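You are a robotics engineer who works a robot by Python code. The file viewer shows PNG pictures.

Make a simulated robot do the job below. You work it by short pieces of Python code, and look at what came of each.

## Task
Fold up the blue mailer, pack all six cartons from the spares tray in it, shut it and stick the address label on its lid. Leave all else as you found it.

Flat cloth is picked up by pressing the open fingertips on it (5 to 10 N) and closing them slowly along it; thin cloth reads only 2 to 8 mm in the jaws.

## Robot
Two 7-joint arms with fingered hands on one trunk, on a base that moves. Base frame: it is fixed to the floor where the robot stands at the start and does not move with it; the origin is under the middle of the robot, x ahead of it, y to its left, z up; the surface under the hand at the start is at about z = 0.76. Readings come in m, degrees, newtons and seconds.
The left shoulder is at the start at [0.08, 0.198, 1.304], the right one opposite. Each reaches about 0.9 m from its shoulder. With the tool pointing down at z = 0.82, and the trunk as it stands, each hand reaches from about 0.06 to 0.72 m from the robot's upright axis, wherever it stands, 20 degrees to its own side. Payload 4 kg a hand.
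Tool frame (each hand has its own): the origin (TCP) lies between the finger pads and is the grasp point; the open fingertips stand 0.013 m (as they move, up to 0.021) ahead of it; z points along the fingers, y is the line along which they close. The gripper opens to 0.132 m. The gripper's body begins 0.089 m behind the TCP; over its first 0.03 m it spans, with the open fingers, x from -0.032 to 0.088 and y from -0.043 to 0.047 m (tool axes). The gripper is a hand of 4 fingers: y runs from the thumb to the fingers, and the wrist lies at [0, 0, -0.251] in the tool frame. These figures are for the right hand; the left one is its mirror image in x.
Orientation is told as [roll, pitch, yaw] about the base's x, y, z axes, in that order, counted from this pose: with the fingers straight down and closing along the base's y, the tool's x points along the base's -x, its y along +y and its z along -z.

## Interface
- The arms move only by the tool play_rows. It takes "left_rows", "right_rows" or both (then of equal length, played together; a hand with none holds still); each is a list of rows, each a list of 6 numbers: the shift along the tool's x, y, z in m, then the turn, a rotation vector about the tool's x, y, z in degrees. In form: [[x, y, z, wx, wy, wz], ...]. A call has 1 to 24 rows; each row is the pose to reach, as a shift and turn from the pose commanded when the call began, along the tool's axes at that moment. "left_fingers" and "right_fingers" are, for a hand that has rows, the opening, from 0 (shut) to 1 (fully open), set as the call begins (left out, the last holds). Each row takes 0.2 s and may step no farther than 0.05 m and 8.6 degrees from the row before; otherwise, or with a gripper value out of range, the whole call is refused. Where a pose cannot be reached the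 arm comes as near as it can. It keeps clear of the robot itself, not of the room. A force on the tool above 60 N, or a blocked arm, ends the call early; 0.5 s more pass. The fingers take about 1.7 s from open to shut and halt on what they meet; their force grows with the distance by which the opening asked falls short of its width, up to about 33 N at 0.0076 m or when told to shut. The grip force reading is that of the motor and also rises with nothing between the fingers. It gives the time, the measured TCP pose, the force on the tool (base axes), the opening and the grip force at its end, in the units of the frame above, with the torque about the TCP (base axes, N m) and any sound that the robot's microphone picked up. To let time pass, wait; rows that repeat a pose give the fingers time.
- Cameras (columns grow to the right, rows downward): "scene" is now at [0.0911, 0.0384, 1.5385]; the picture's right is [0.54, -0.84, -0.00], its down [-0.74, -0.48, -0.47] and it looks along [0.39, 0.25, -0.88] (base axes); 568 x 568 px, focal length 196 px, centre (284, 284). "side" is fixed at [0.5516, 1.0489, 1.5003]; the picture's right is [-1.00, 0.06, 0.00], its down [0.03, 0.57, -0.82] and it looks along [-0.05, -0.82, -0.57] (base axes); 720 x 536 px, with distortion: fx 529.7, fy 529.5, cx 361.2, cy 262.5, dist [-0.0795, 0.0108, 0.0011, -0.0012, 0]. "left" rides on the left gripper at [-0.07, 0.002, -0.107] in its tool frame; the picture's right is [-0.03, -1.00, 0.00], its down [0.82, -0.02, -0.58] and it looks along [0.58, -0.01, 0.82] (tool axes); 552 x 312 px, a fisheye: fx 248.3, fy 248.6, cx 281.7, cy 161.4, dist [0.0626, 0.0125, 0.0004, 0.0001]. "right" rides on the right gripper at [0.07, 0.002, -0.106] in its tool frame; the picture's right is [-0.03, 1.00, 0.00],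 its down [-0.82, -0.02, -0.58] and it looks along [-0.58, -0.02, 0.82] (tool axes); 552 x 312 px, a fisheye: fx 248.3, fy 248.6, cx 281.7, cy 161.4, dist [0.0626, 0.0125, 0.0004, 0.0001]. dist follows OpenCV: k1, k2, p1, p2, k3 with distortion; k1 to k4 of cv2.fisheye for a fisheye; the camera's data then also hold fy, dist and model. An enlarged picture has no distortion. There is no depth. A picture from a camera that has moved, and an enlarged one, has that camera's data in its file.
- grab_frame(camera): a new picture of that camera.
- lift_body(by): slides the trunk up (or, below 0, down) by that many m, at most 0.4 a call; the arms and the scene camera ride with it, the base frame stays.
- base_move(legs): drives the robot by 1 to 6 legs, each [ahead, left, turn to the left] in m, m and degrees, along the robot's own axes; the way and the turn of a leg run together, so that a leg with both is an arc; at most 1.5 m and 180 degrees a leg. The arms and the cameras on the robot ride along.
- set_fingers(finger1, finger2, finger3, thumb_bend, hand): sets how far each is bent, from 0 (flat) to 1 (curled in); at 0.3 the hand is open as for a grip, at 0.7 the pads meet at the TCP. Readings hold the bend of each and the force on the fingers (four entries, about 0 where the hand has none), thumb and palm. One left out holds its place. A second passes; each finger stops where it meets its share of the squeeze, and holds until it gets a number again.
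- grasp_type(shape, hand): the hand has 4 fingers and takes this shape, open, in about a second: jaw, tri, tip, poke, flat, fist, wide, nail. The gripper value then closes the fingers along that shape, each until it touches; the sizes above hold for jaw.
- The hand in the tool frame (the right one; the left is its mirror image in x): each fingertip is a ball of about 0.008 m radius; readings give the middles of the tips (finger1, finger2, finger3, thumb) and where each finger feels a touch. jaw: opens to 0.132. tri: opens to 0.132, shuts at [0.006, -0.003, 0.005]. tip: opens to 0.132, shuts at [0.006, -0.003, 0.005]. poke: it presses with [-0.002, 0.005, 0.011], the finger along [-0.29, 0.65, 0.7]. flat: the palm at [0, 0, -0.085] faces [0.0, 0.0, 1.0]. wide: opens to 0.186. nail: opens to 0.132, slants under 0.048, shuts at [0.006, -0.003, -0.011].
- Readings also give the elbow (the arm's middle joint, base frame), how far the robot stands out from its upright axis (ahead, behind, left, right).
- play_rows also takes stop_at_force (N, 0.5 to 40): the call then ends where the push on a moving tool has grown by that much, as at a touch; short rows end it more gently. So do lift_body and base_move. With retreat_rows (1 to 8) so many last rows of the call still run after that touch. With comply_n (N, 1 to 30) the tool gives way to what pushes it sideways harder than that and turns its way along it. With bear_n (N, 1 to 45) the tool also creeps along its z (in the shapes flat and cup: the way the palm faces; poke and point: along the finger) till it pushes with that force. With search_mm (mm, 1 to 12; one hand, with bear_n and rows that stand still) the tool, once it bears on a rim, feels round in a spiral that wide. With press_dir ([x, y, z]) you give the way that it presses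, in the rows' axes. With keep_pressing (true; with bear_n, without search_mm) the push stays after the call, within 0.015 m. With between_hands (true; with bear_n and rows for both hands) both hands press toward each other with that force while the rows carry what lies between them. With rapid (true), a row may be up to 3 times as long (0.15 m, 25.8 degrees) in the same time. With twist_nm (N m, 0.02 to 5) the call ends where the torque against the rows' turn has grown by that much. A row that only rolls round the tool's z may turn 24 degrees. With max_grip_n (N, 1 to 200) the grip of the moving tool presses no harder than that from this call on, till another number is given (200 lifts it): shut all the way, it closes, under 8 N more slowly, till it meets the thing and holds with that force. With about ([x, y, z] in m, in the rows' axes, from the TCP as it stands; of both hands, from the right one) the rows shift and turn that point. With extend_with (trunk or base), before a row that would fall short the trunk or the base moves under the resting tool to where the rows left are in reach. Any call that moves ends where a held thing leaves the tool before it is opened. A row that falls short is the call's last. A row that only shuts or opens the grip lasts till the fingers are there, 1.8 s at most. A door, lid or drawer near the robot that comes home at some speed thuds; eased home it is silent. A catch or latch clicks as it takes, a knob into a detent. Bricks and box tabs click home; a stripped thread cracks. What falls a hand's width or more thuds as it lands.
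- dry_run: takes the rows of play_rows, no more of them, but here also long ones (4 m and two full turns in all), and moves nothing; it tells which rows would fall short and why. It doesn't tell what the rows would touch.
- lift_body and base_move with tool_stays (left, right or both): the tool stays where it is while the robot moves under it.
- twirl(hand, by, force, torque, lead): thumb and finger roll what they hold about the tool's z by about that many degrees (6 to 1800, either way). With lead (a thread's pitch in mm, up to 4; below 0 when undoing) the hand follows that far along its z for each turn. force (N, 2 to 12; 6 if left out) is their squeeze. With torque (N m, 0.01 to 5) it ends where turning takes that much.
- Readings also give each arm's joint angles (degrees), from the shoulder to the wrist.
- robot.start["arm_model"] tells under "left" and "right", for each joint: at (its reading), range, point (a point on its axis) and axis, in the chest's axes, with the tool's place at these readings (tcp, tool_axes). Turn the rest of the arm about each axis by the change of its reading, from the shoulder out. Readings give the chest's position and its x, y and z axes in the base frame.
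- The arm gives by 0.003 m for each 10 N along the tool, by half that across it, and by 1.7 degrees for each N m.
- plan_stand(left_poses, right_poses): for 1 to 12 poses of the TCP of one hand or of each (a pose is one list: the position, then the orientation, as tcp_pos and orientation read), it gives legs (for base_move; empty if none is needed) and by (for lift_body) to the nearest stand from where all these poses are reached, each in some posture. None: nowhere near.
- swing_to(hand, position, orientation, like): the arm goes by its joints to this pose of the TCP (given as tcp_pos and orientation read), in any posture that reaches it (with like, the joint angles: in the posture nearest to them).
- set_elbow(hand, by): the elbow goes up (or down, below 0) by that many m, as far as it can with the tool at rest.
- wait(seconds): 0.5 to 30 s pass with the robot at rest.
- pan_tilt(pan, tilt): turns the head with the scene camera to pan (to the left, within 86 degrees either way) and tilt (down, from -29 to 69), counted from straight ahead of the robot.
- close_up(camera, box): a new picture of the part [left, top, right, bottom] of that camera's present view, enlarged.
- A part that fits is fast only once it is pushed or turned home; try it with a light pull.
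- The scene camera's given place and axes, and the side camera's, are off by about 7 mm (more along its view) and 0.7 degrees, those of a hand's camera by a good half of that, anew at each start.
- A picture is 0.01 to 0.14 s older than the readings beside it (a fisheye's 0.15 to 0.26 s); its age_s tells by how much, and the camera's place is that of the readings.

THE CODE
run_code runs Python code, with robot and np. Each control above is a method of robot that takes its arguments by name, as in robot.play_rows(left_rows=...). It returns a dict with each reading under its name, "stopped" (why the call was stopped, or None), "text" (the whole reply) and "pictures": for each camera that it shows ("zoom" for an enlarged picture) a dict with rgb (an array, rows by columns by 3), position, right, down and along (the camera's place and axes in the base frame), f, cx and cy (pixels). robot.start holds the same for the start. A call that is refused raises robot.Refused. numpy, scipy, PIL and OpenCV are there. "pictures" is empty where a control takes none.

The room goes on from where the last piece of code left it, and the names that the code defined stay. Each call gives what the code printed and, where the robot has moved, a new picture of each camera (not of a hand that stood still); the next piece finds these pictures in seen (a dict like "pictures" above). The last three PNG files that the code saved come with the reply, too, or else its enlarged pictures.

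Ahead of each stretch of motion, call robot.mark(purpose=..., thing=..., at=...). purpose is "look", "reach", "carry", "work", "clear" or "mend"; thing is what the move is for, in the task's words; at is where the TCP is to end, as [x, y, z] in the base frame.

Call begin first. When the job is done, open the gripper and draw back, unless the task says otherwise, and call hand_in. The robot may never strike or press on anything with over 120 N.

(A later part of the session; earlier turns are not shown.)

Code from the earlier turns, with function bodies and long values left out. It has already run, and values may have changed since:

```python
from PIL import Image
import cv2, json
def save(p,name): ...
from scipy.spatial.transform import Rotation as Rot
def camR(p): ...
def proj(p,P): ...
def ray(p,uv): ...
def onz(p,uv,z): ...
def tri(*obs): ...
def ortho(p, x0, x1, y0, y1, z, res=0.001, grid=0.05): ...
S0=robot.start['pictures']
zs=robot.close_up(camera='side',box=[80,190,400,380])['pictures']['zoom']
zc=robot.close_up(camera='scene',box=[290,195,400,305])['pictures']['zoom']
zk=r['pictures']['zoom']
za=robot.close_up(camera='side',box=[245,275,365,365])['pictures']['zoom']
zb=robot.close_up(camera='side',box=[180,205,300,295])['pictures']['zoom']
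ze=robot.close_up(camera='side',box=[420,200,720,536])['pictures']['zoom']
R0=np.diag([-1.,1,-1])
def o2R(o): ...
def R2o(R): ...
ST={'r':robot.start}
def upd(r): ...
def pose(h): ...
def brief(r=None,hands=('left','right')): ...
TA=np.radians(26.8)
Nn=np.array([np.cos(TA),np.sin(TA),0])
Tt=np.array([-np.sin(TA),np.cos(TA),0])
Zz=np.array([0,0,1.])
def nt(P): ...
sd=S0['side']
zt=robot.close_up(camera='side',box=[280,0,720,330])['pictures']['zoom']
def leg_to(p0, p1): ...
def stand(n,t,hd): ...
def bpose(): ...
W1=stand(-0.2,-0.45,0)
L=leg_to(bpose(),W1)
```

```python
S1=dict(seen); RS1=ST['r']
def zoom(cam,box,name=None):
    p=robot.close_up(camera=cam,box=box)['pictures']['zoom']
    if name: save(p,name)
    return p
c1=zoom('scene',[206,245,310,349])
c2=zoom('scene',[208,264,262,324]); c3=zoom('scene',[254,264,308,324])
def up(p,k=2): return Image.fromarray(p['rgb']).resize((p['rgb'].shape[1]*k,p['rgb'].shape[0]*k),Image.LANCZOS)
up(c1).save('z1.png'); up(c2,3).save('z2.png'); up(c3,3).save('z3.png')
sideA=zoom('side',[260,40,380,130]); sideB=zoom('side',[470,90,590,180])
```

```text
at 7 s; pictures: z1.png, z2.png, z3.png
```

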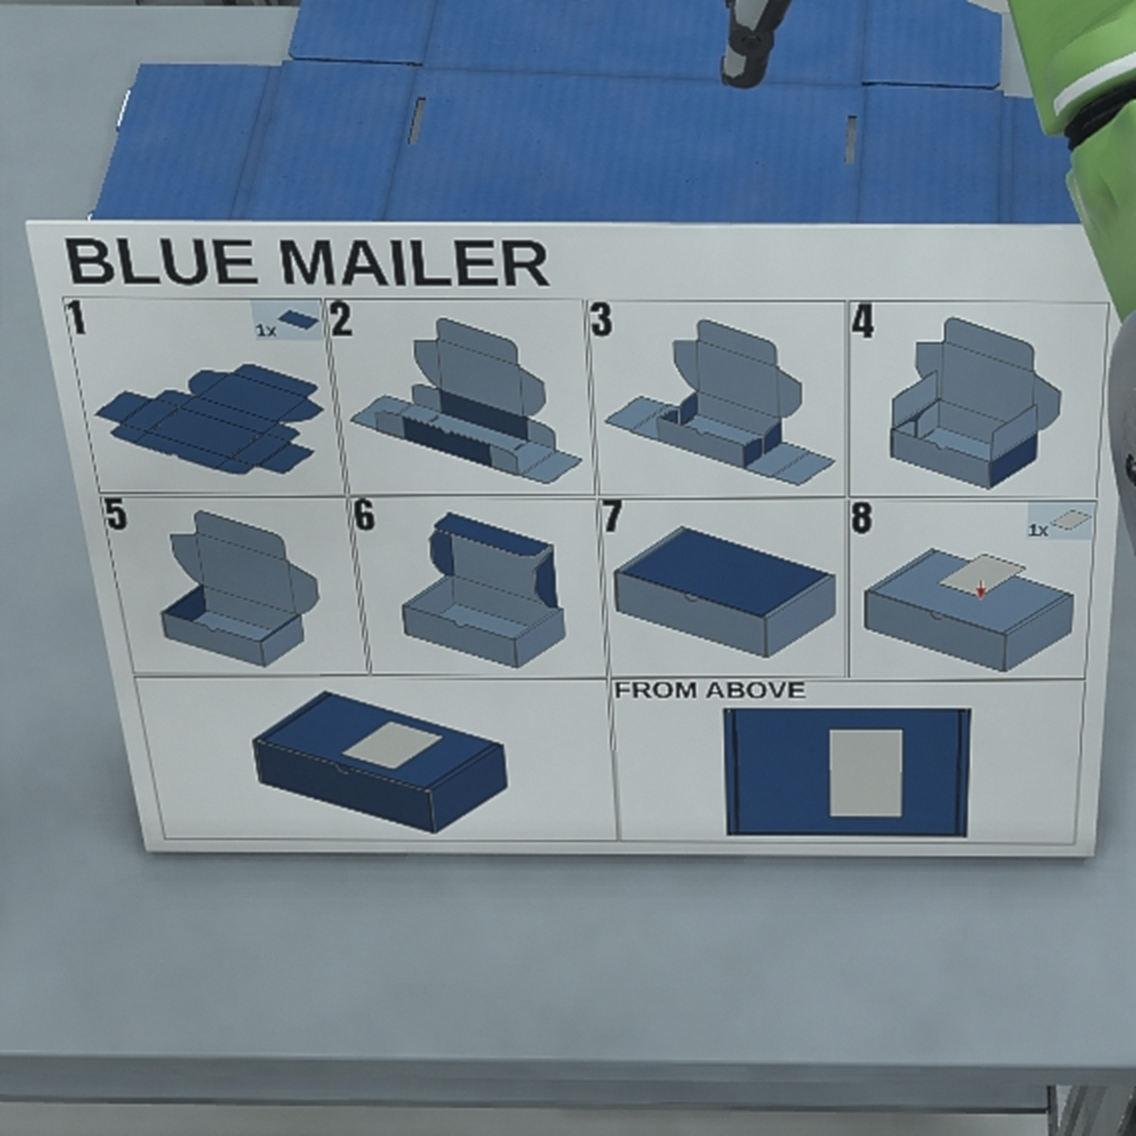

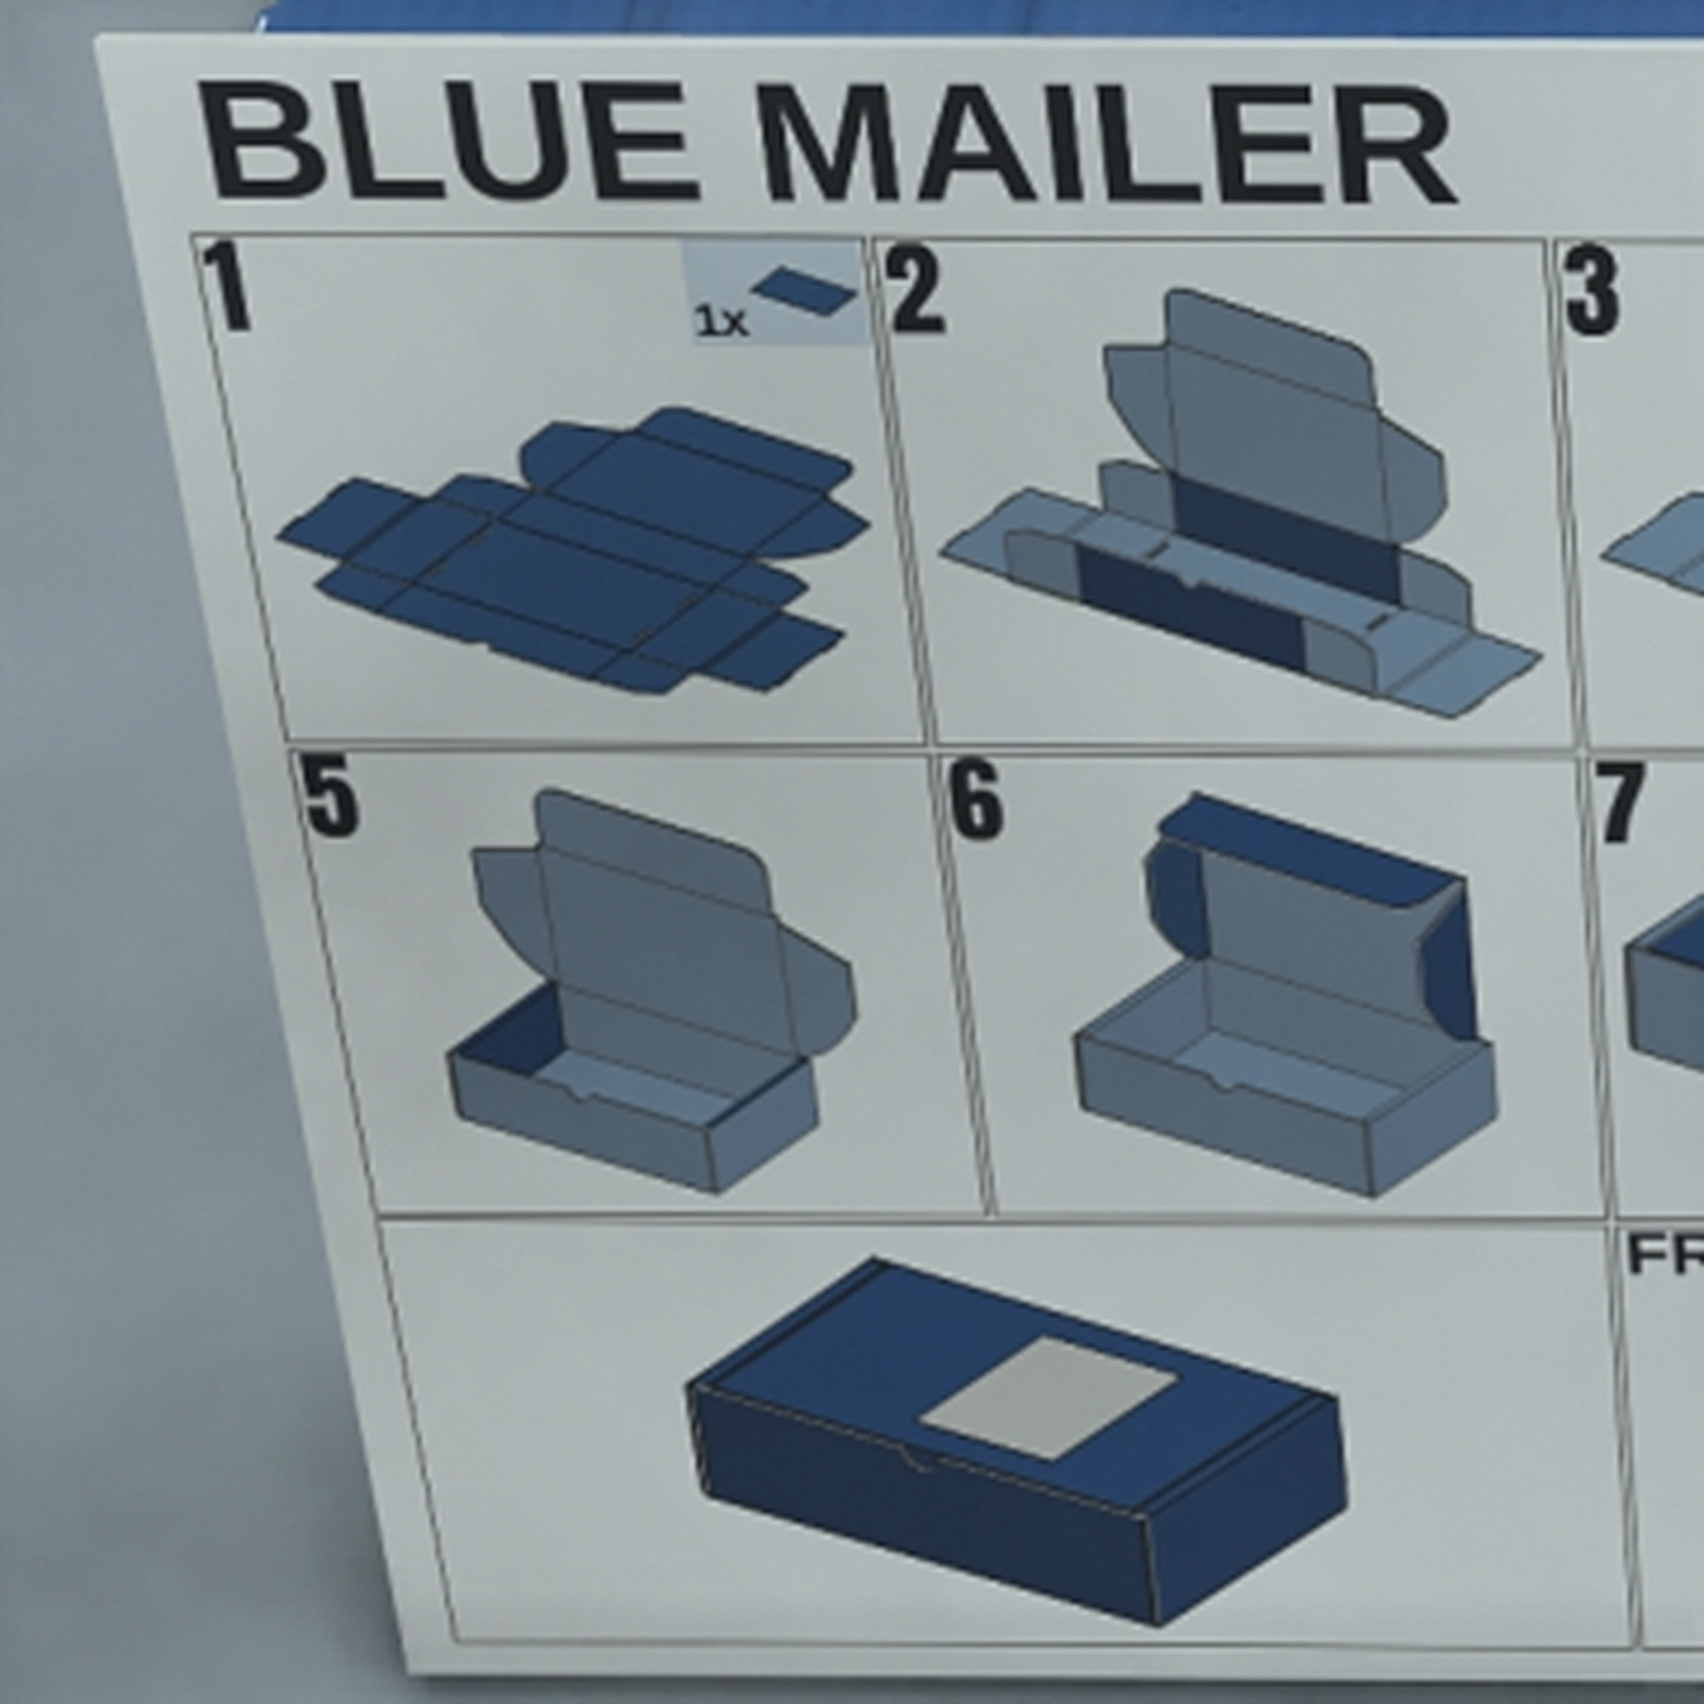

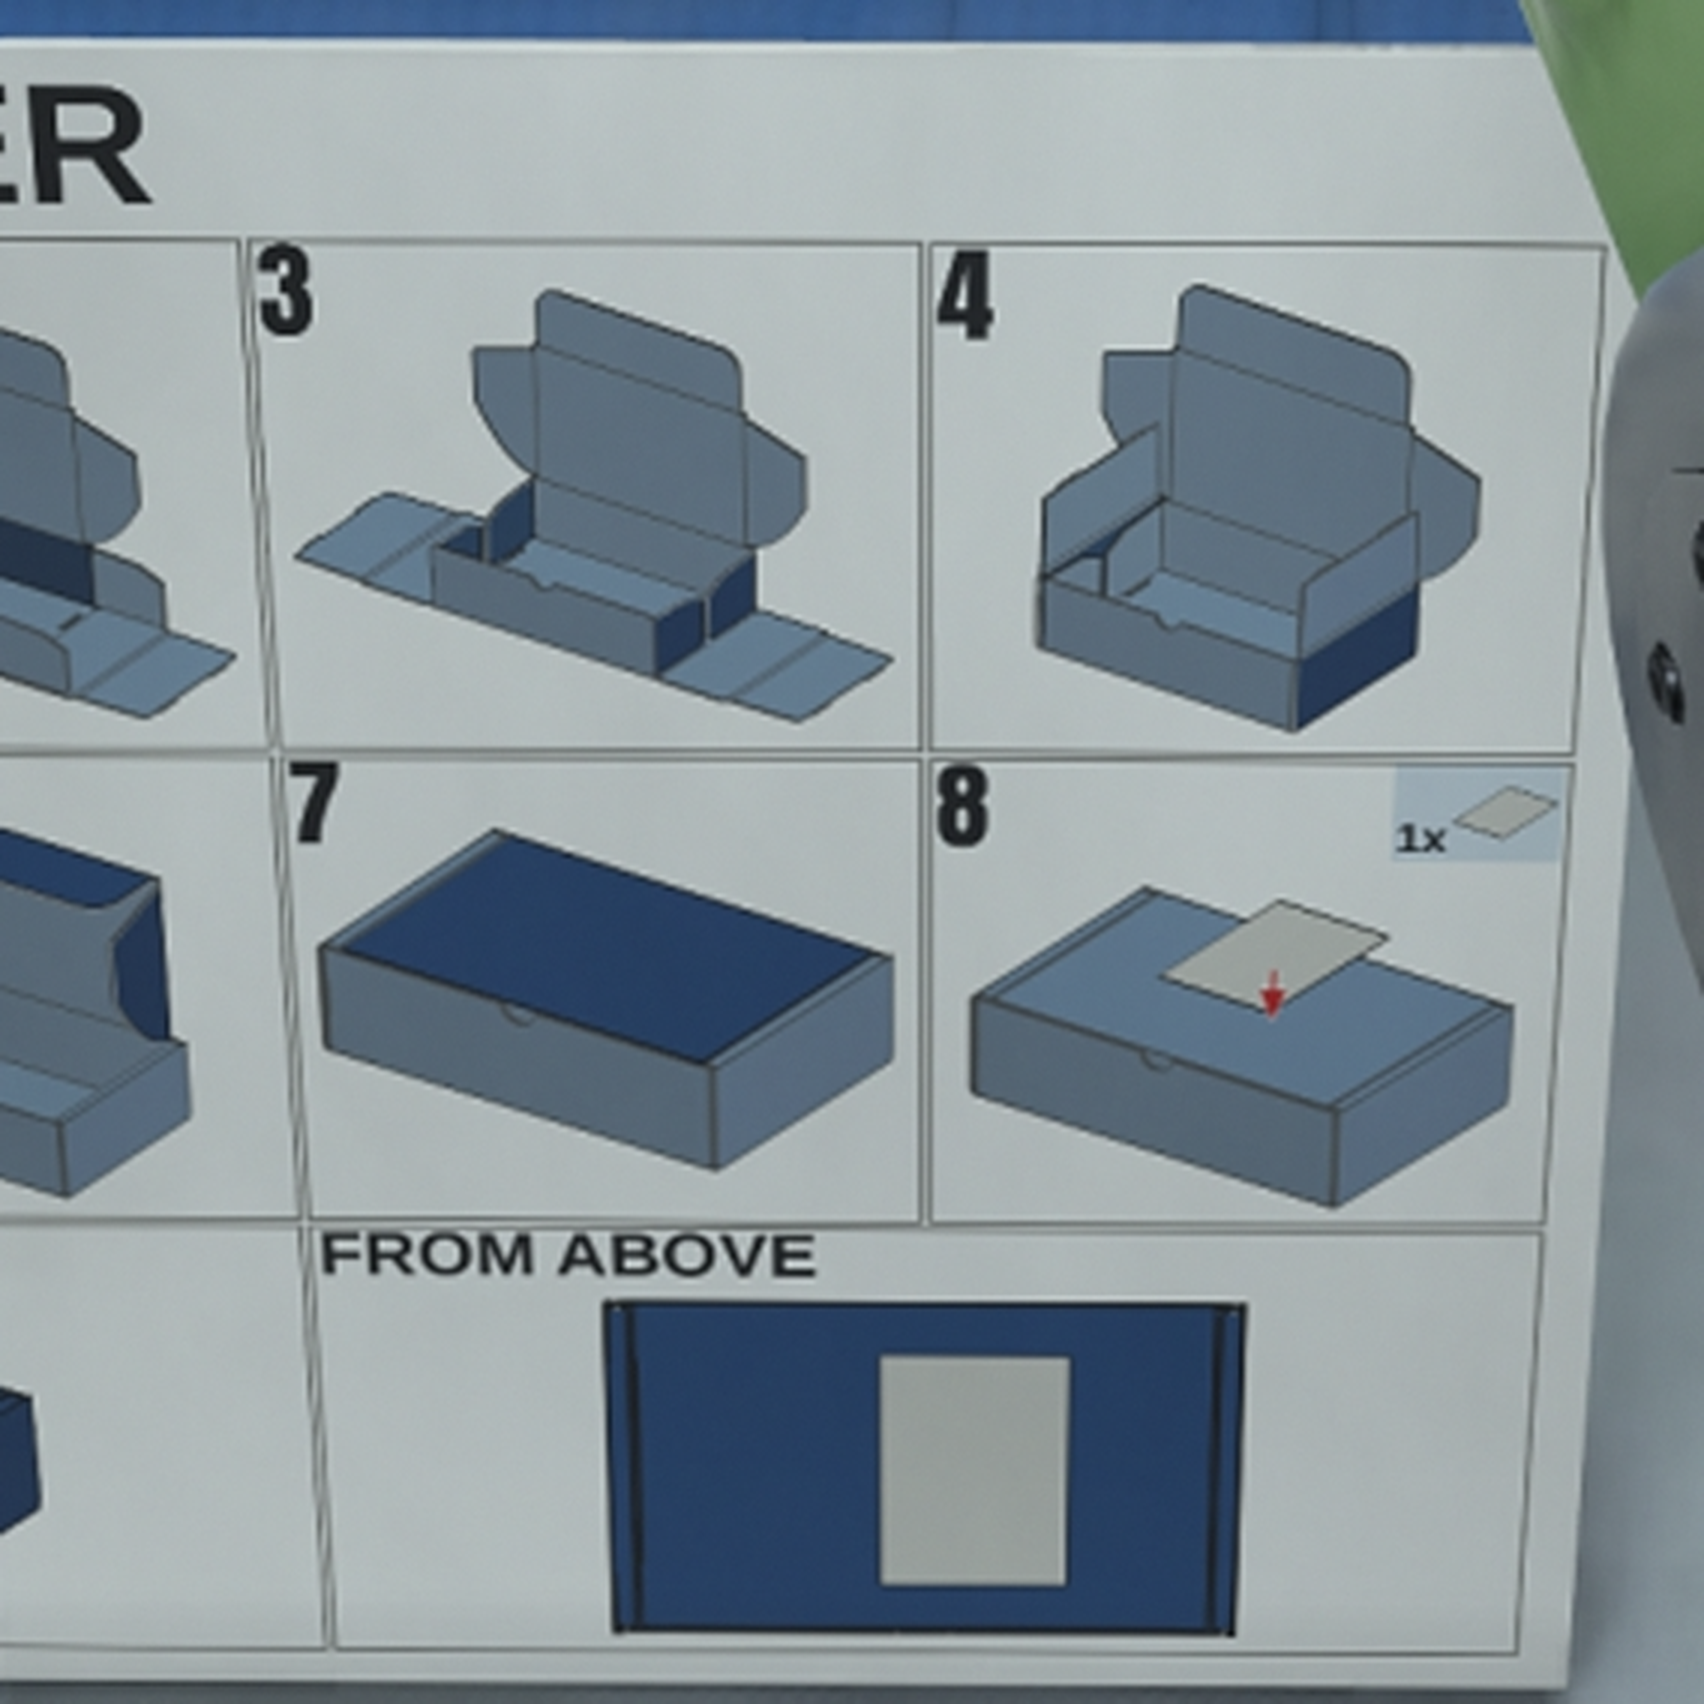

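```python
W2=stand(-0.10,-0.98,45); W3=stand(0.69,-0.95,88)
legs=[leg_to(bpose(),W2),leg_to(W2,W3)]; print(legs,W3)
upd(robot.base_move(legs=legs)); brief()
print(nt(list(bpose()[:2])+[0]))
```

```text
[[-0.1244351398403249, -0.5488778199002252, 44.7], [0.35069603242772424, -0.7295152894147403, 43.0]] (np.float64(1.0442178783869256), np.float64(-0.5368510244538118), 114.8)
t 14.6 stopped: None | base [1.0201, -0.5391, 115.0] chest z 1.4216
  left [0.5054, -0.404, 1.073] [-0.1, 0.2, 115.2] F [0.3, 0.2, -0.1] open 0.1318 grip 0.1 ff [0.1, 0.0, 0.1, 0.0, 0.0, 0.1] elbow [0.7673, -0.5285, 1.2157] q [39.4, -40.0, 90.6, 67.5, 105.6, 164.1, 156.2]
  right [0.7832, 0.055, 1.0992] [0.0, 0.2, 115.1] F [0.6, -0.3, -0.5] open 0.132 grip 0.2 ff [0.0, 0.1, 0.1, 0.1, 0.1, 0.0] elbow [0.9771, -0.1659, 1.2547] q [-16.1, 44.9, 16.3, 54.1, 114.2, 154.6, 40.3]
[ 0.667 -0.941  0.   ]
at 15 s; pictures: scene, right, left, side
```

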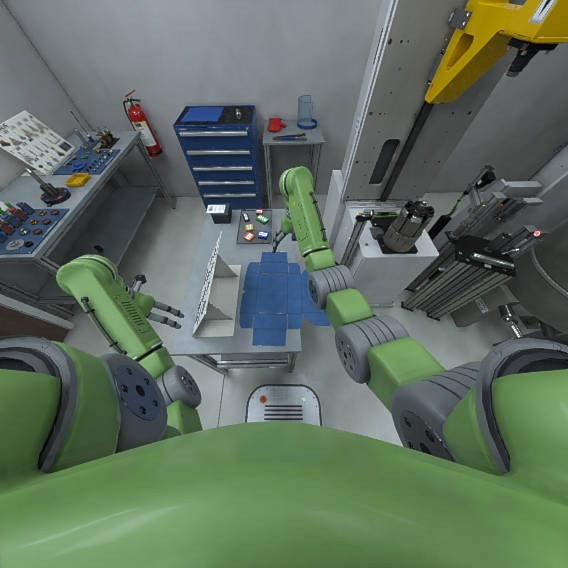

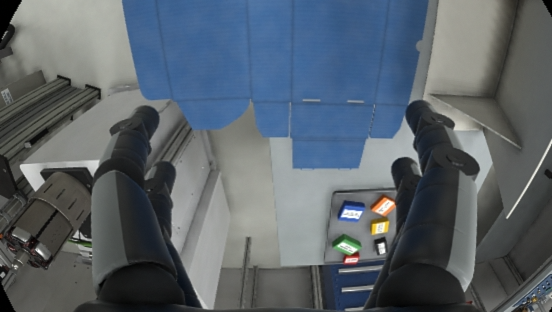

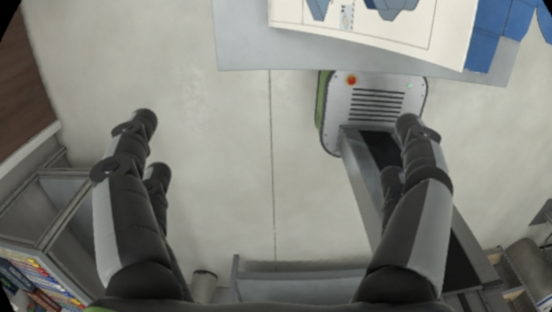

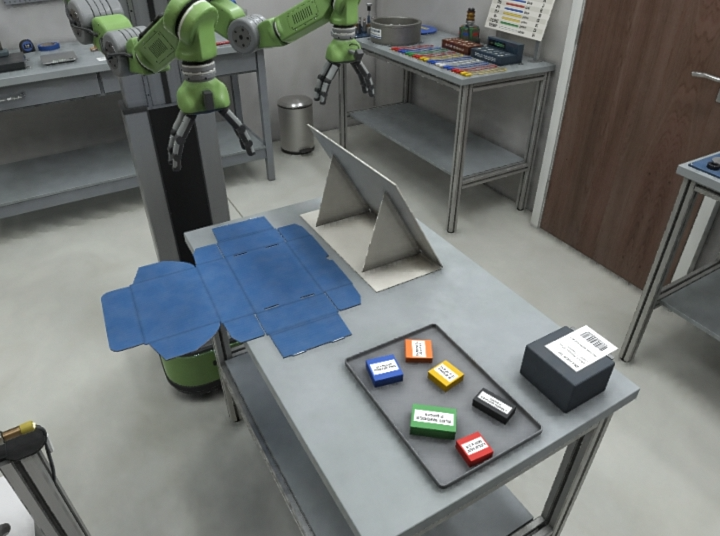

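```python
S2=dict(seen); RS2=ST['r']
c4=zoom('scene',[232,245,337,350]); up(c4).save('z1.png')
sideC=zoom('side',[150,70,290,175]); up(sideC).save('z2.png')
h2=zoom('right',[200,0,440,180]); up(h2).save('z3.png')
print(c4['rgb'].shape,sideC['rgb'].shape,h2['rgb'].shape)
```

```text
(568, 568, 3) (540, 720, 3) (552, 552, 3)
at 15 s; pictures: z1.png, z2.png, z3.png
```

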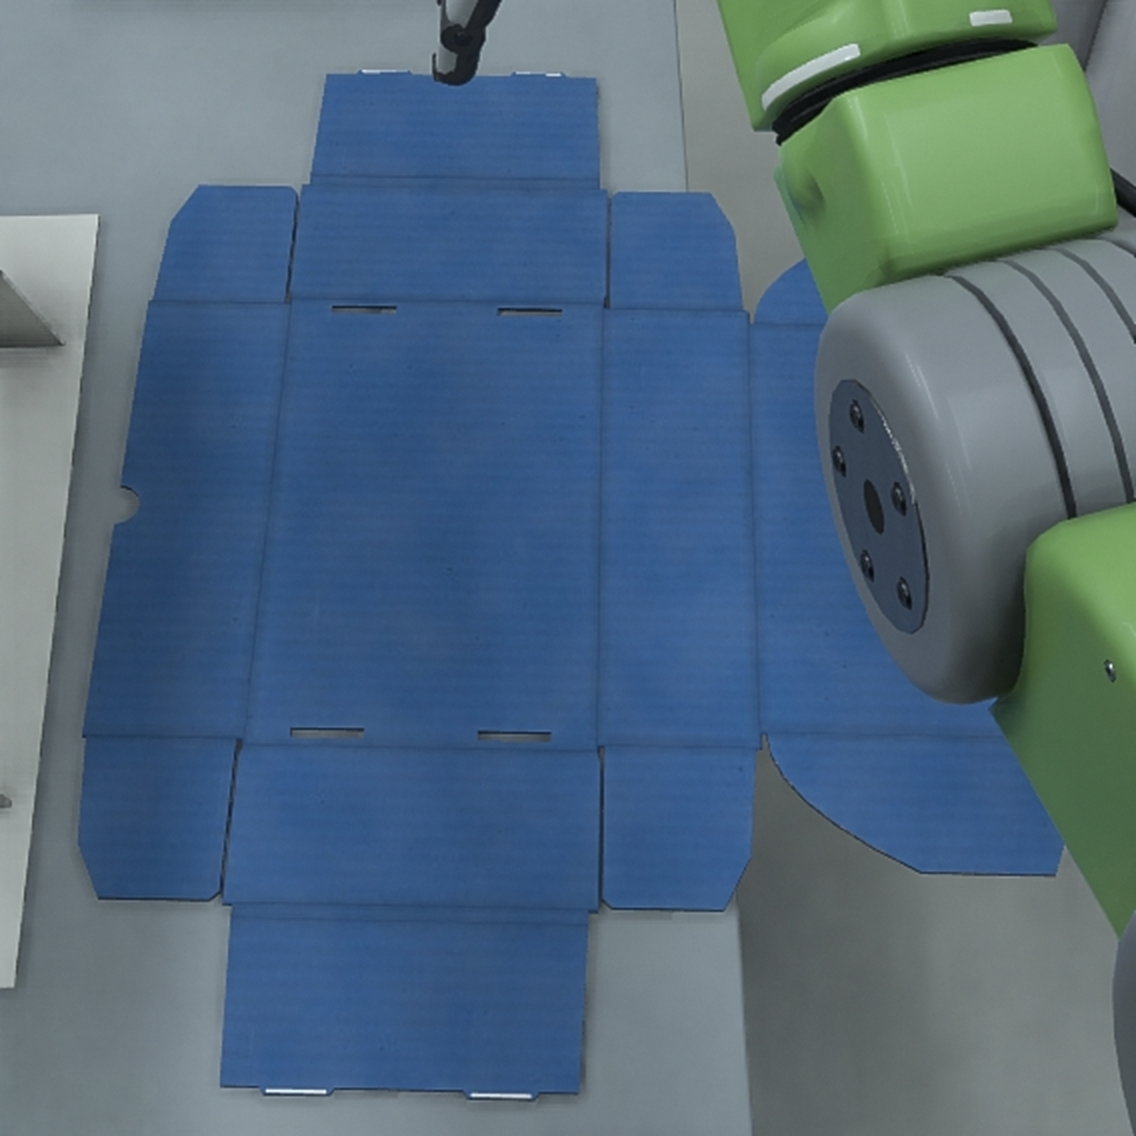

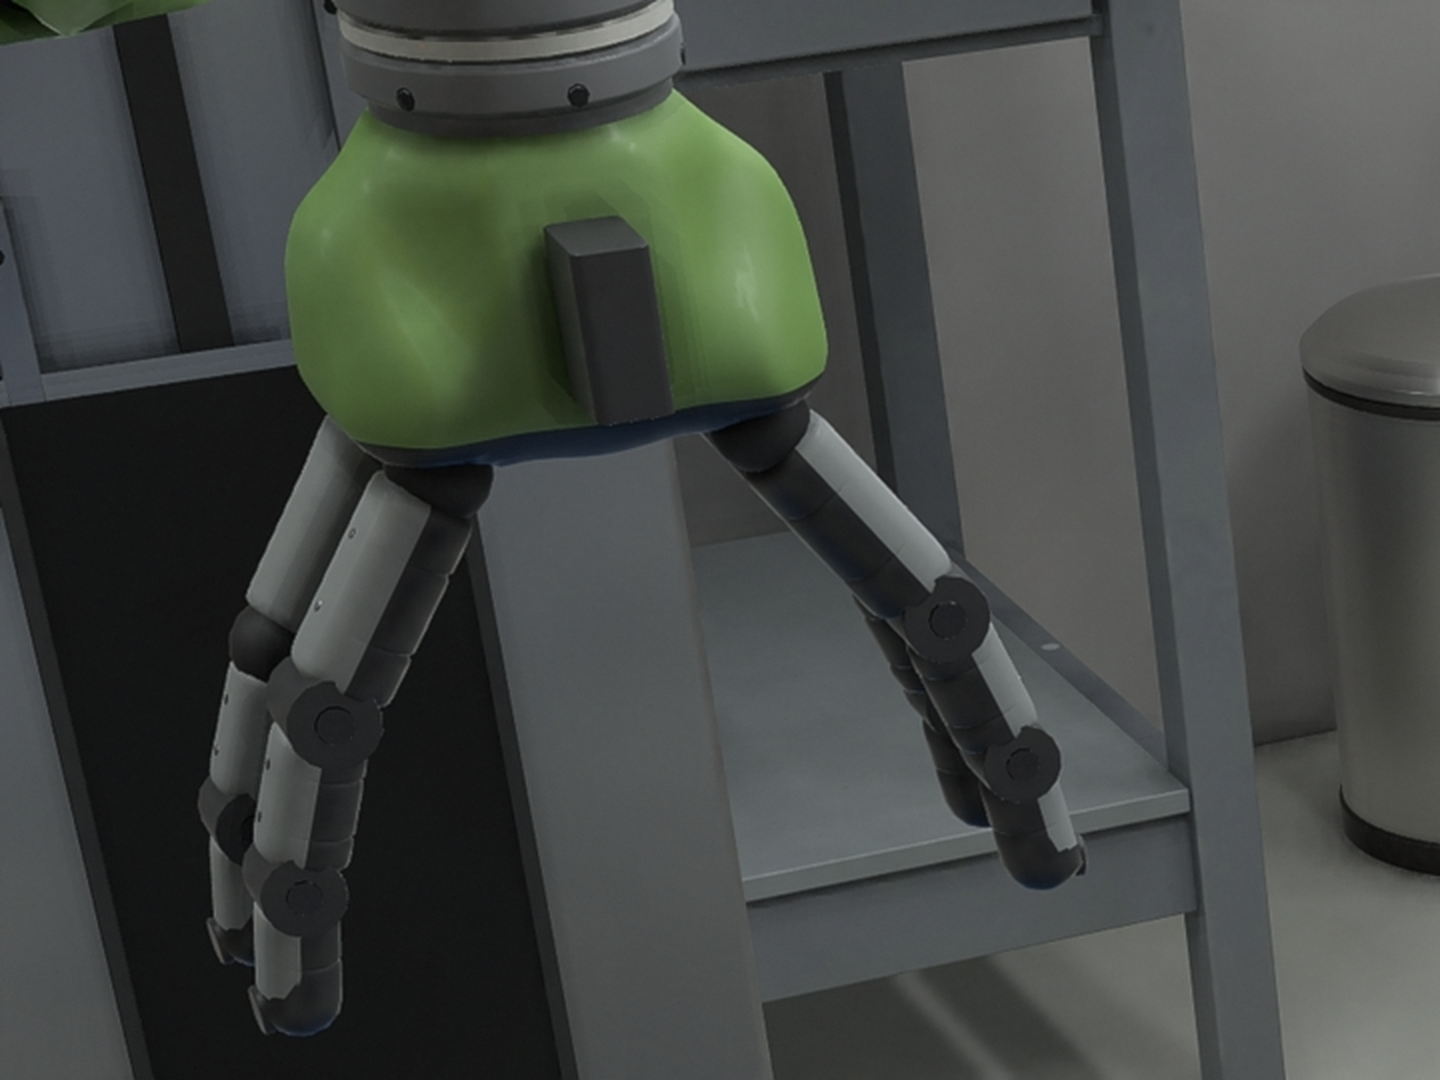

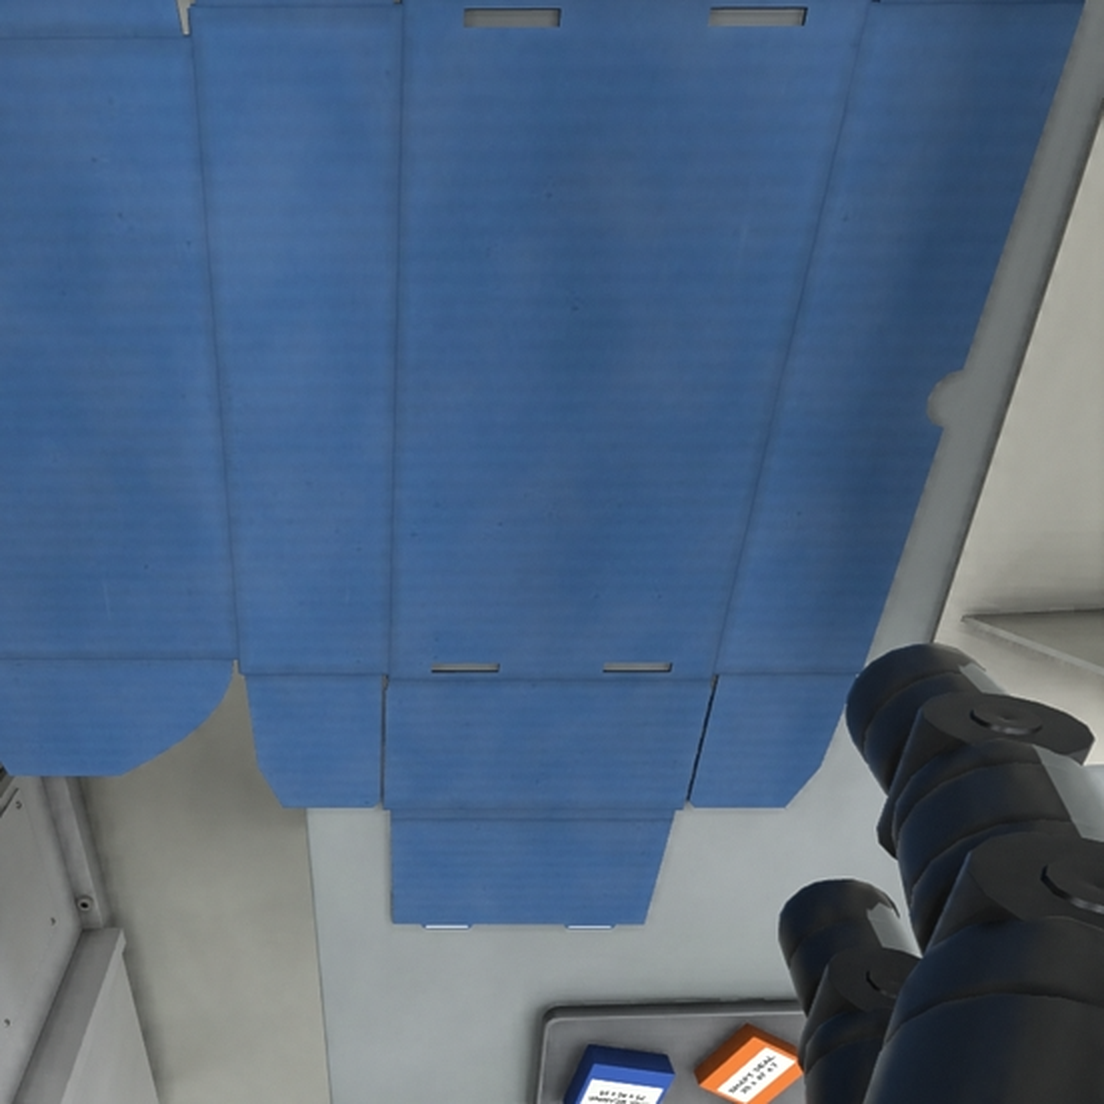

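```python
from scipy.optimize import least_squares
def corr(p,c):
    q=dict(p); Rm=camR(p); dR=Rot.from_rotvec(c[3:6]).as_matrix()
    q['position']=np.array(p['position'])+Rm.T@c[:3]
    R2=dR.T@Rm; q['right'],q['down'],q['along']=R2
    return q
def tips(r,h): return np.array(r[h+'_tcp_pos'])+np.array(r[h+'_fingertips'])@o2R(r[h+'_orientation']).T
def h_(d,k=2): return {a:((b[0]+.5)/k-.5,(b[1]+.5)/k-.5) for a,b in d.items()}
OBS=[('scene',c4,h_(dict(sLF=(364,310),sLB=(530,313),sRF=(327,732),sRB=(515,736),pLF=(327,73),pLB=(597,77),pRF=(220,1087),pRB=(579,1093),fL=(149,301),fR=(83,737),bL=(749,311),bR=(762,749))),0.7),
('right',h2,h_(dict(sRB=(512,17),sRF=(757,16),sLB=(465,668),sLF=(637,667),pLB=(392,923),pLF=(645,924),bL=(239,674),bR=(189,7))),0.7),
('scene',zc,dict(sLB=(232,337),sLF=(229,415),sRB=(493,369),pLB=(65,289),pLF=(48,424)),1),
('scene',c1,h_(dict(sLB=(417,121),sRB=(850,140),pLB=(141,65))),0.8),
('side',za,dict(sLB=(161,191),sLF=(376,125),pLB=(232,496),pLF=(641,353)),1.5),
('side',zb,dict(sRB=(363,296),sRF=(555,246),pRB=(193,144),pRF=(505,70)),1.5),
('right',S0['right'],dict(sRB=(251,158),sRF=(222,113),sLB=(396,100),sLF=(381,44)),0.8),
('right',S1['right'],dict(sRB=(302,151),sRF=(305,116),pRB=(227,163),pRF=(222,98)),0.8)]
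T2=tips(RS2,'right'); T0=tips(robot.start,'right'); T0l=tips(robot.start,'left')
KN=[('side',sideC,T2[2],(151.3,501.3),2),('side',sideC,T2[1],(520.3,428.8),2),('side',zk,T0[0],(131,267),1.5),('side',zk,T0[1],(87,269),1.5),
    ('side',S0['side'],T0l[0],(466,350),1),('side',S0['side'],T0l[1],(490,349),1)]
print(proj(S0['side'],T0l),proj(zk,T0),proj(sideC,T2)*2)
up(sideA).save('z1.png'); up(sideB).save('z2.png')
print(proj(sideA,tips(RS1,'right'))*2,proj(sideB,tips(RS1,'left'))*2)
print(proj(h2,T2)*2, proj(c4,T2)*2)
```

```text
[[469.22305587 344.58468566]
 [492.99072901 343.50850656]
 [470.59238913 283.84993639]
 [449.70638079 284.94680945]] [[136.29469537 247.72781958]
 [ 93.45805014 247.63585807]
 [102.78454495 174.3159931 ]
 [141.65735824 172.39313708]] [[1008.41314991  700.11126865]
 [1062.76388251  755.91894727]
 [ 316.1640242   905.20647234]
 [ 272.23577468  833.84886861]]
[[815.39268052 818.73006278]
 [653.65913269 844.31609659]
 [346.44437715 651.0943938 ]
 [498.22744498 620.31964653]] [[ 930.5151088   872.08374366]
 [1077.2967459   829.51463339]
 [ 472.55437255  553.44839605]
 [ 328.01676138  593.92037683]]
[[ 917.91317558  722.01456258]
 [ 840.39853263  940.07860906]
 [-112.09633308  954.8888909 ]
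 [-201.79187273  748.7456682 ]] [[460.56542881  40.20436002]
 [464.53312966 -35.87267007]
 [872.66464288 -33.5205228 ]
 [881.26415298  39.69499488]]
at 15 s; pictures: z1.png, z2.png
```

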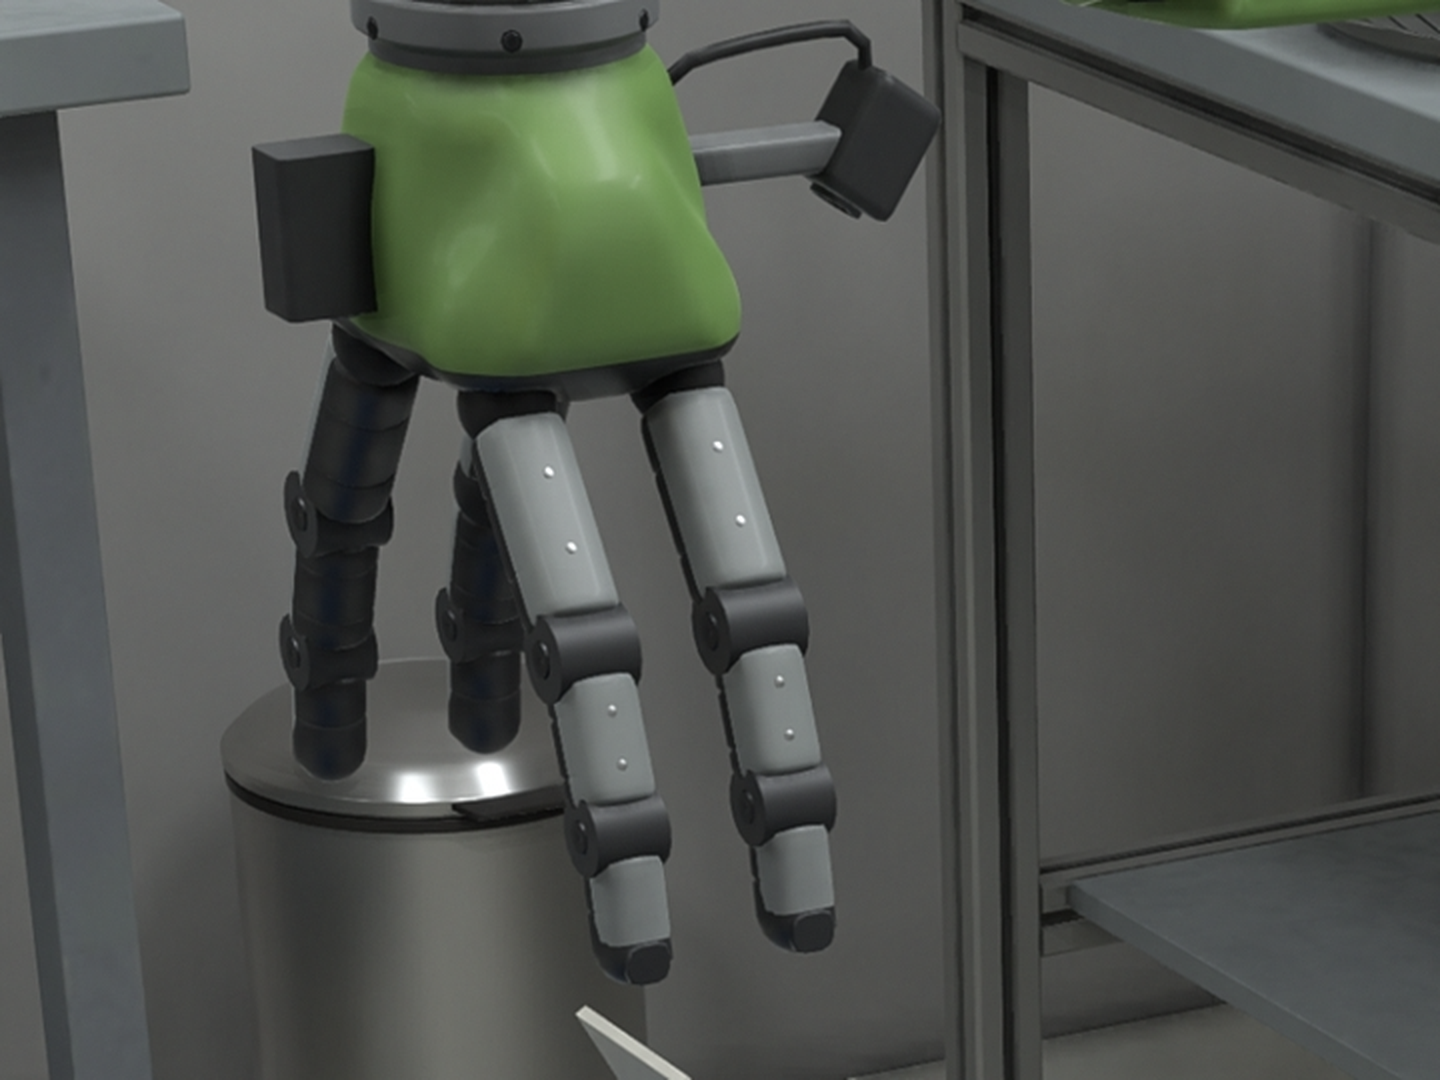

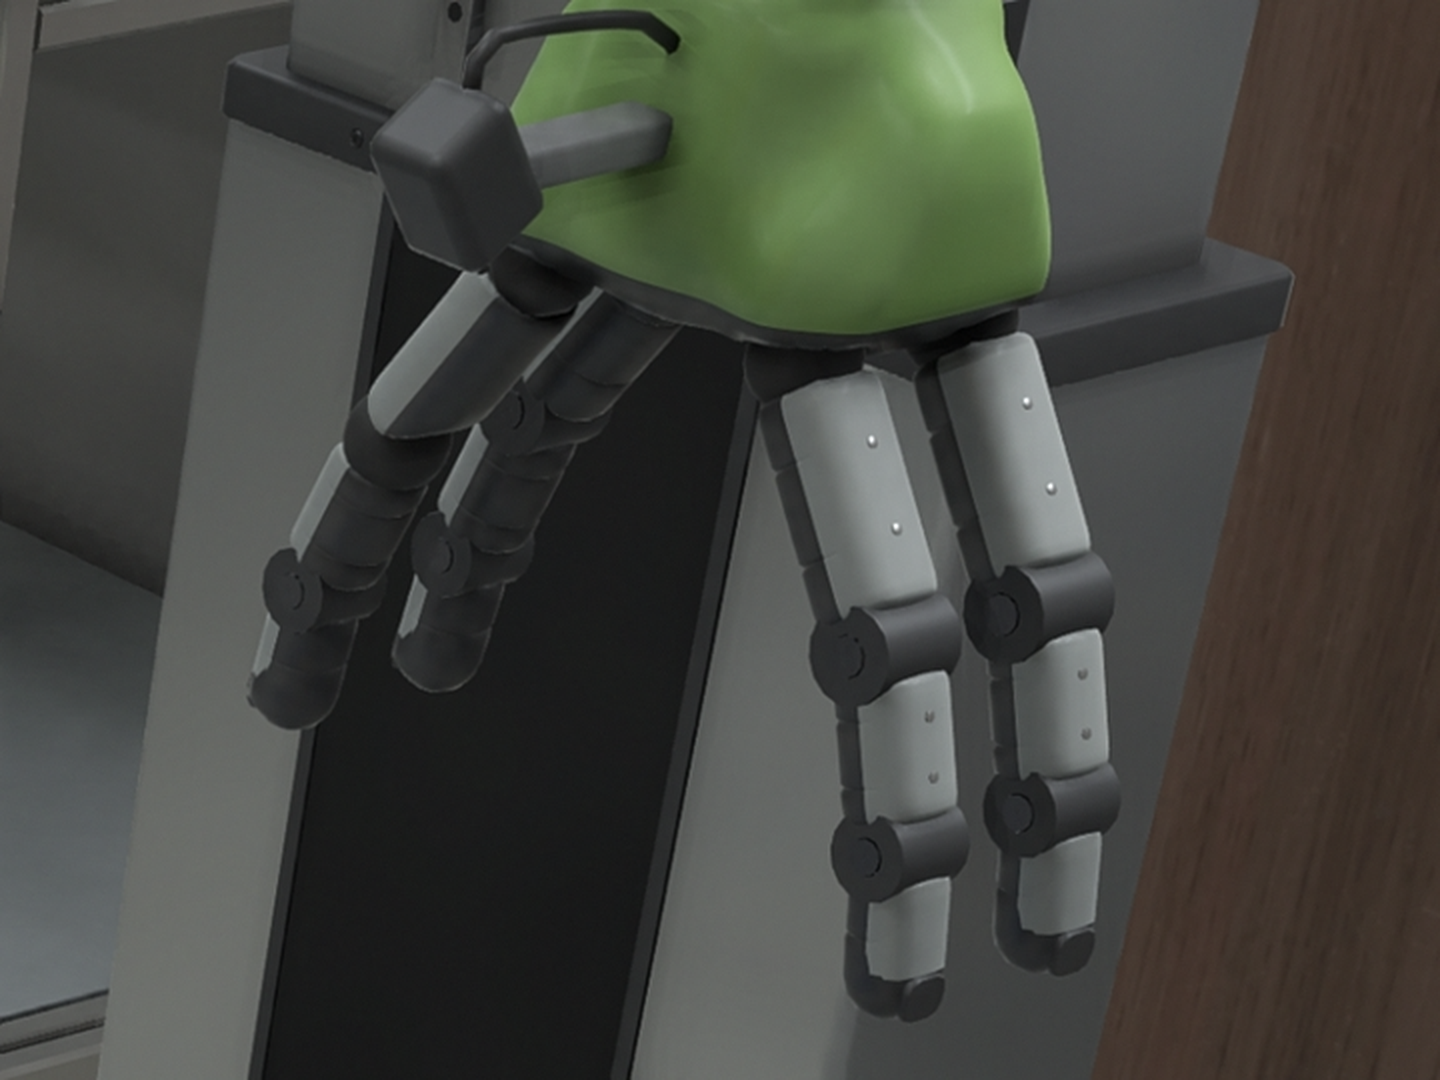

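```python
def hh(uv,k=2): return ((uv[0]+.5)/k-.5,(uv[1]+.5)/k-.5)
T1=tips(RS1,'right'); T1l=tips(RS1,'left')
KN+=[('side',sideA,T1[0],hh((794,914)),2),('side',sideA,T1[1],hh((630,946)),2),('side',sideA,T1[2],hh((330,743)),2),('side',sideA,T1[3],hh((485,717)),2),
('side',sideB,T1l[0],hh((890,978)),2),('side',sideB,T1l[1],hh((1040,931)),2),('side',sideB,T1l[2],hh((440,650)),2),('side',sideB,T1l[3],hh((295,688)),2),
('right',h2,T2[0],hh((918,715)),6),('right',h2,T2[1],hh((838,934)),6),('scene',c4,T2[0],hh((455,62)),1.5)]
def fitcams(OBS,KN,zfix=None):
    names=sorted({n for o in OBS for n in o[2]}); cams=['scene','side','right','left']
    init={}
    for c,p,d,s in OBS:
        for n,uv in d.items(): init.setdefault(n,onz(p,uv,0.763)[0][:2])
    x0=np.r_[np.zeros(24),0.763,np.concatenate([init[n] for n in names])]
    def res(x,show=False):
        C={c:x[6*i:6*i+6] for i,c in enumerate(cams)}; z=x[24]; Pn={n:np.r_[x[25+2*i:27+2*i],z] for i,n in enumerate(names)}
        r=[]
        for c,p,d,s in OBS:
            e=(proj(corr(p,C[c]),[Pn[n] for n in d])-np.array(list(d.values())))
            if show: print(c,np.round(e,1).tolist())
            r+=list(e.ravel()/s)
        for c,p,P,uv,s in KN:
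            e=(proj(corr(p,C[c]),P)[0]-uv)
            if show: print(' kn',c,np.round(e,1),end='')
            r+=list(e/s)
        for c in cams:
            k=1 if c in('scene','side') else .6
            r+=list(C[c][:3]/(np.array([.005,.005,.008])*k))+list(C[c][3:]/(np.radians(.6)*k))
        r.append((z-(zfix or 0.763))/(0.0005 if zfix else 0.01))
        return np.array(r)
    s=least_squares(res,x0); res(s.x,True); x=s.x
    return {c:x[6*i:6*i+6] for i,c in enumerate(cams)},x[24],{n:np.r_[x[25+2*i:27+2*i],x[24]] for i,n in enumerate(names)}
CC,zb0,FP=fitcams(OBS,KN)
print(); print('z',zb0)
for c in CC: print(c,np.round(CC[c][:3]*1000,1),np.round(np.degrees(CC[c][3:]),2))
cen=np.mean([FP[k] for k in('sLF','sLB','sRF','sRB')],0)
U=(FP['pLF']+FP['pLB']-FP['pRF']-FP['pRB']); U/=np.linalg.norm(U); V=np.array([U[1],-U[0],0])
print(cen,np.degrees(np.arctan2(U[1],U[0])))
for n in FP: print(n,np.round([(FP[n]-cen)@U,(FP[n]-cen)@V],4))
```

```text
scene [[0.4, 0.2], [0.1, 0.1], [0.4, 0.6], [-0.2, 0.6], [0.1, 0.8], [-0.0, 0.8], [0.4, -0.2], [0.2, 0.2], [0.0, 0.0], [0.0, -0.0], [0.0, 0.3], [-0.3, -0.3]]
right [[-0.2, 0.2], [-0.0, 0.3], [0.2, -0.3], [0.2, 0.0], [0.5, 0.5], [-0.3, -0.2], [0.0, 0.2], [-0.3, -0.2]]
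scene [[0.2, -0.1], [0.4, -0.3], [-0.5, 0.2], [0.3, -0.4], [-0.7, -1.9]]
scene [[-0.2, -0.6], [0.1, -0.6], [-0.4, -1.3]]
side [[0.9, 0.4], [0.9, 0.2], [0.5, -0.3], [1.7, -1.0]]
side [[0.9, 0.6], [0.2, 0.7], [-0.2, -0.1], [0.2, -0.6]]
right [[-0.6, -0.0], [-0.4, 0.3], [0.2, 0.5], [0.2, 0.1]]
right [[-0.2, 0.7], [0.2, -1.3], [0.9, -1.0], [-0.6, -0.7]]
 kn side [-2.  -4.8] kn side [ 1.2 -7.4] kn side [-0.2  1.6] kn side [ 1.1 -0.5] kn side [-0.5  3.6] kn side [-0.8  3.5] kn side [-0.8  2. ] kn side [ 0.7 -1.1] kn side [-1.1  3.1] kn side [-2.9  0.7] kn side [ 0.1 -2.6] kn side [-1.7 -0.6] kn side [-1.3  1. ] kn side [-0.9  2.3] kn right [ 1.9 -1.8] kn right [ 2.2 -1.5] kn scene [-1.1  0.5]
z 0.7635819304008454
scene [ 5.  -2.  -8.9] [ 0.32 -0.11 -0.07]
side [ 5.1 -6.5 -3.4] [ 0.53  0.   -0.01]
right [-0.1  1.3  0.3] [-0.22 -0.   -0.26]
left [-0.  0. -0.] [-0.  0.  0.]
[7.00042513e-01 1.35524015e-04 7.63581930e-01] 114.09827549164388
bL [0.1227 0.1573]
bR [-0.1225  0.1567]
fL [ 0.1229 -0.1564]
fR [-0.1234 -0.156 ]
pLB [0.2807 0.076 ]
pLF [ 0.2805 -0.0757]
pRB [-0.2806  0.0758]
pRF [-0.2809 -0.0755]
sLB [0.1193 0.0432]
sLF [ 0.1192 -0.0431]
sRB [-0.1193  0.0431]
sRF [-0.1192 -0.0432]
at 15 s; pictures: none, as the robot has not moved
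```

```python
def cal(p,c): return corr(p,CC[c])
def czoom(cam,box,name=None,k=2):
    p=cal(zoom(cam,box),cam)
    if name: up(p,k).save(name)
    return p
MF={'c':cen.copy(),'U':U.copy(),'V':V.copy()}
MF['c'][2]=0.7635
def M(u,v,w=0.0): return MF['c']+u*MF['U']+v*MF['V']+w*Zz
def toM(P): P=np.array(P)-MF['c']; return np.stack([P@MF['U'],P@MF['V'],P@Zz],-1)
def orthoM(p,u0,u1,v0,v1,w=0,res=0.0005,grid=0.02):
    us=np.arange(u1,u0,-res); vs=np.arange(v0,v1,res)
    A,B=np.meshgrid(us,vs,indexing='ij'); P=MF['c']+A.ravel()[:,None]*MF['U']+B.ravel()[:,None]*MF['V']+w*Zz
    uv=proj(p,P).astype(np.float32)
    im=np.ascontiguousarray(cv2.remap(p['rgb'],uv[:,0].reshape(A.shape),uv[:,1].reshape(A.shape),cv2.INTER_CUBIC))
    for a in np.arange(np.ceil(u0/grid)*grid,u1,grid):
        y=int(round((u1-a)/res)); cv2.putText(im,'%.2f'%a,(2,y+4),0,0.35,(255,255,0),1)
        for b in np.arange(np.ceil(v0/grid)*grid,v1,grid):
            cv2.circle(im,(int(round((b-v0)/res)),y),1,(255,80,80),-1)
    for b in np.arange(np.ceil(v0/grid)*grid,v1,grid):
        cv2.putText(im,'%.2f'%b,(int(round((b-v0)/res))-14,12),0,0.35,(255,255,0),1)
    return im
Image.fromarray(orthoM(cal(c4,'scene'),-0.32,0.0,-0.2,0.3,res=0.0004)).save('z1.png')
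Image.fromarray(orthoM(cal(zs,'side'),-0.32,0.32,-0.22,0.42,res=0.0005)).save('z2.png')
print('card top',toM(tri((cal(zk,'side'),(373,221)),(cal(zc,'scene'),(221,445)))[0]),toM(tri((cal(zk,'side'),(154,68)),(cal(S0['scene'],'scene'),(477,294)))[0]))
print('shoulders etc',toM([list(bpose()[:2])+[0]]))
```

```text
card top [ 0.1766092  -0.23155173  0.26206696] [-0.24001553 -0.2133304   0.26222658]
shoulders etc [[-0.62291967  0.07199187 -0.7635    ]]
at 15 s; pictures: z1.png, z2.png
```

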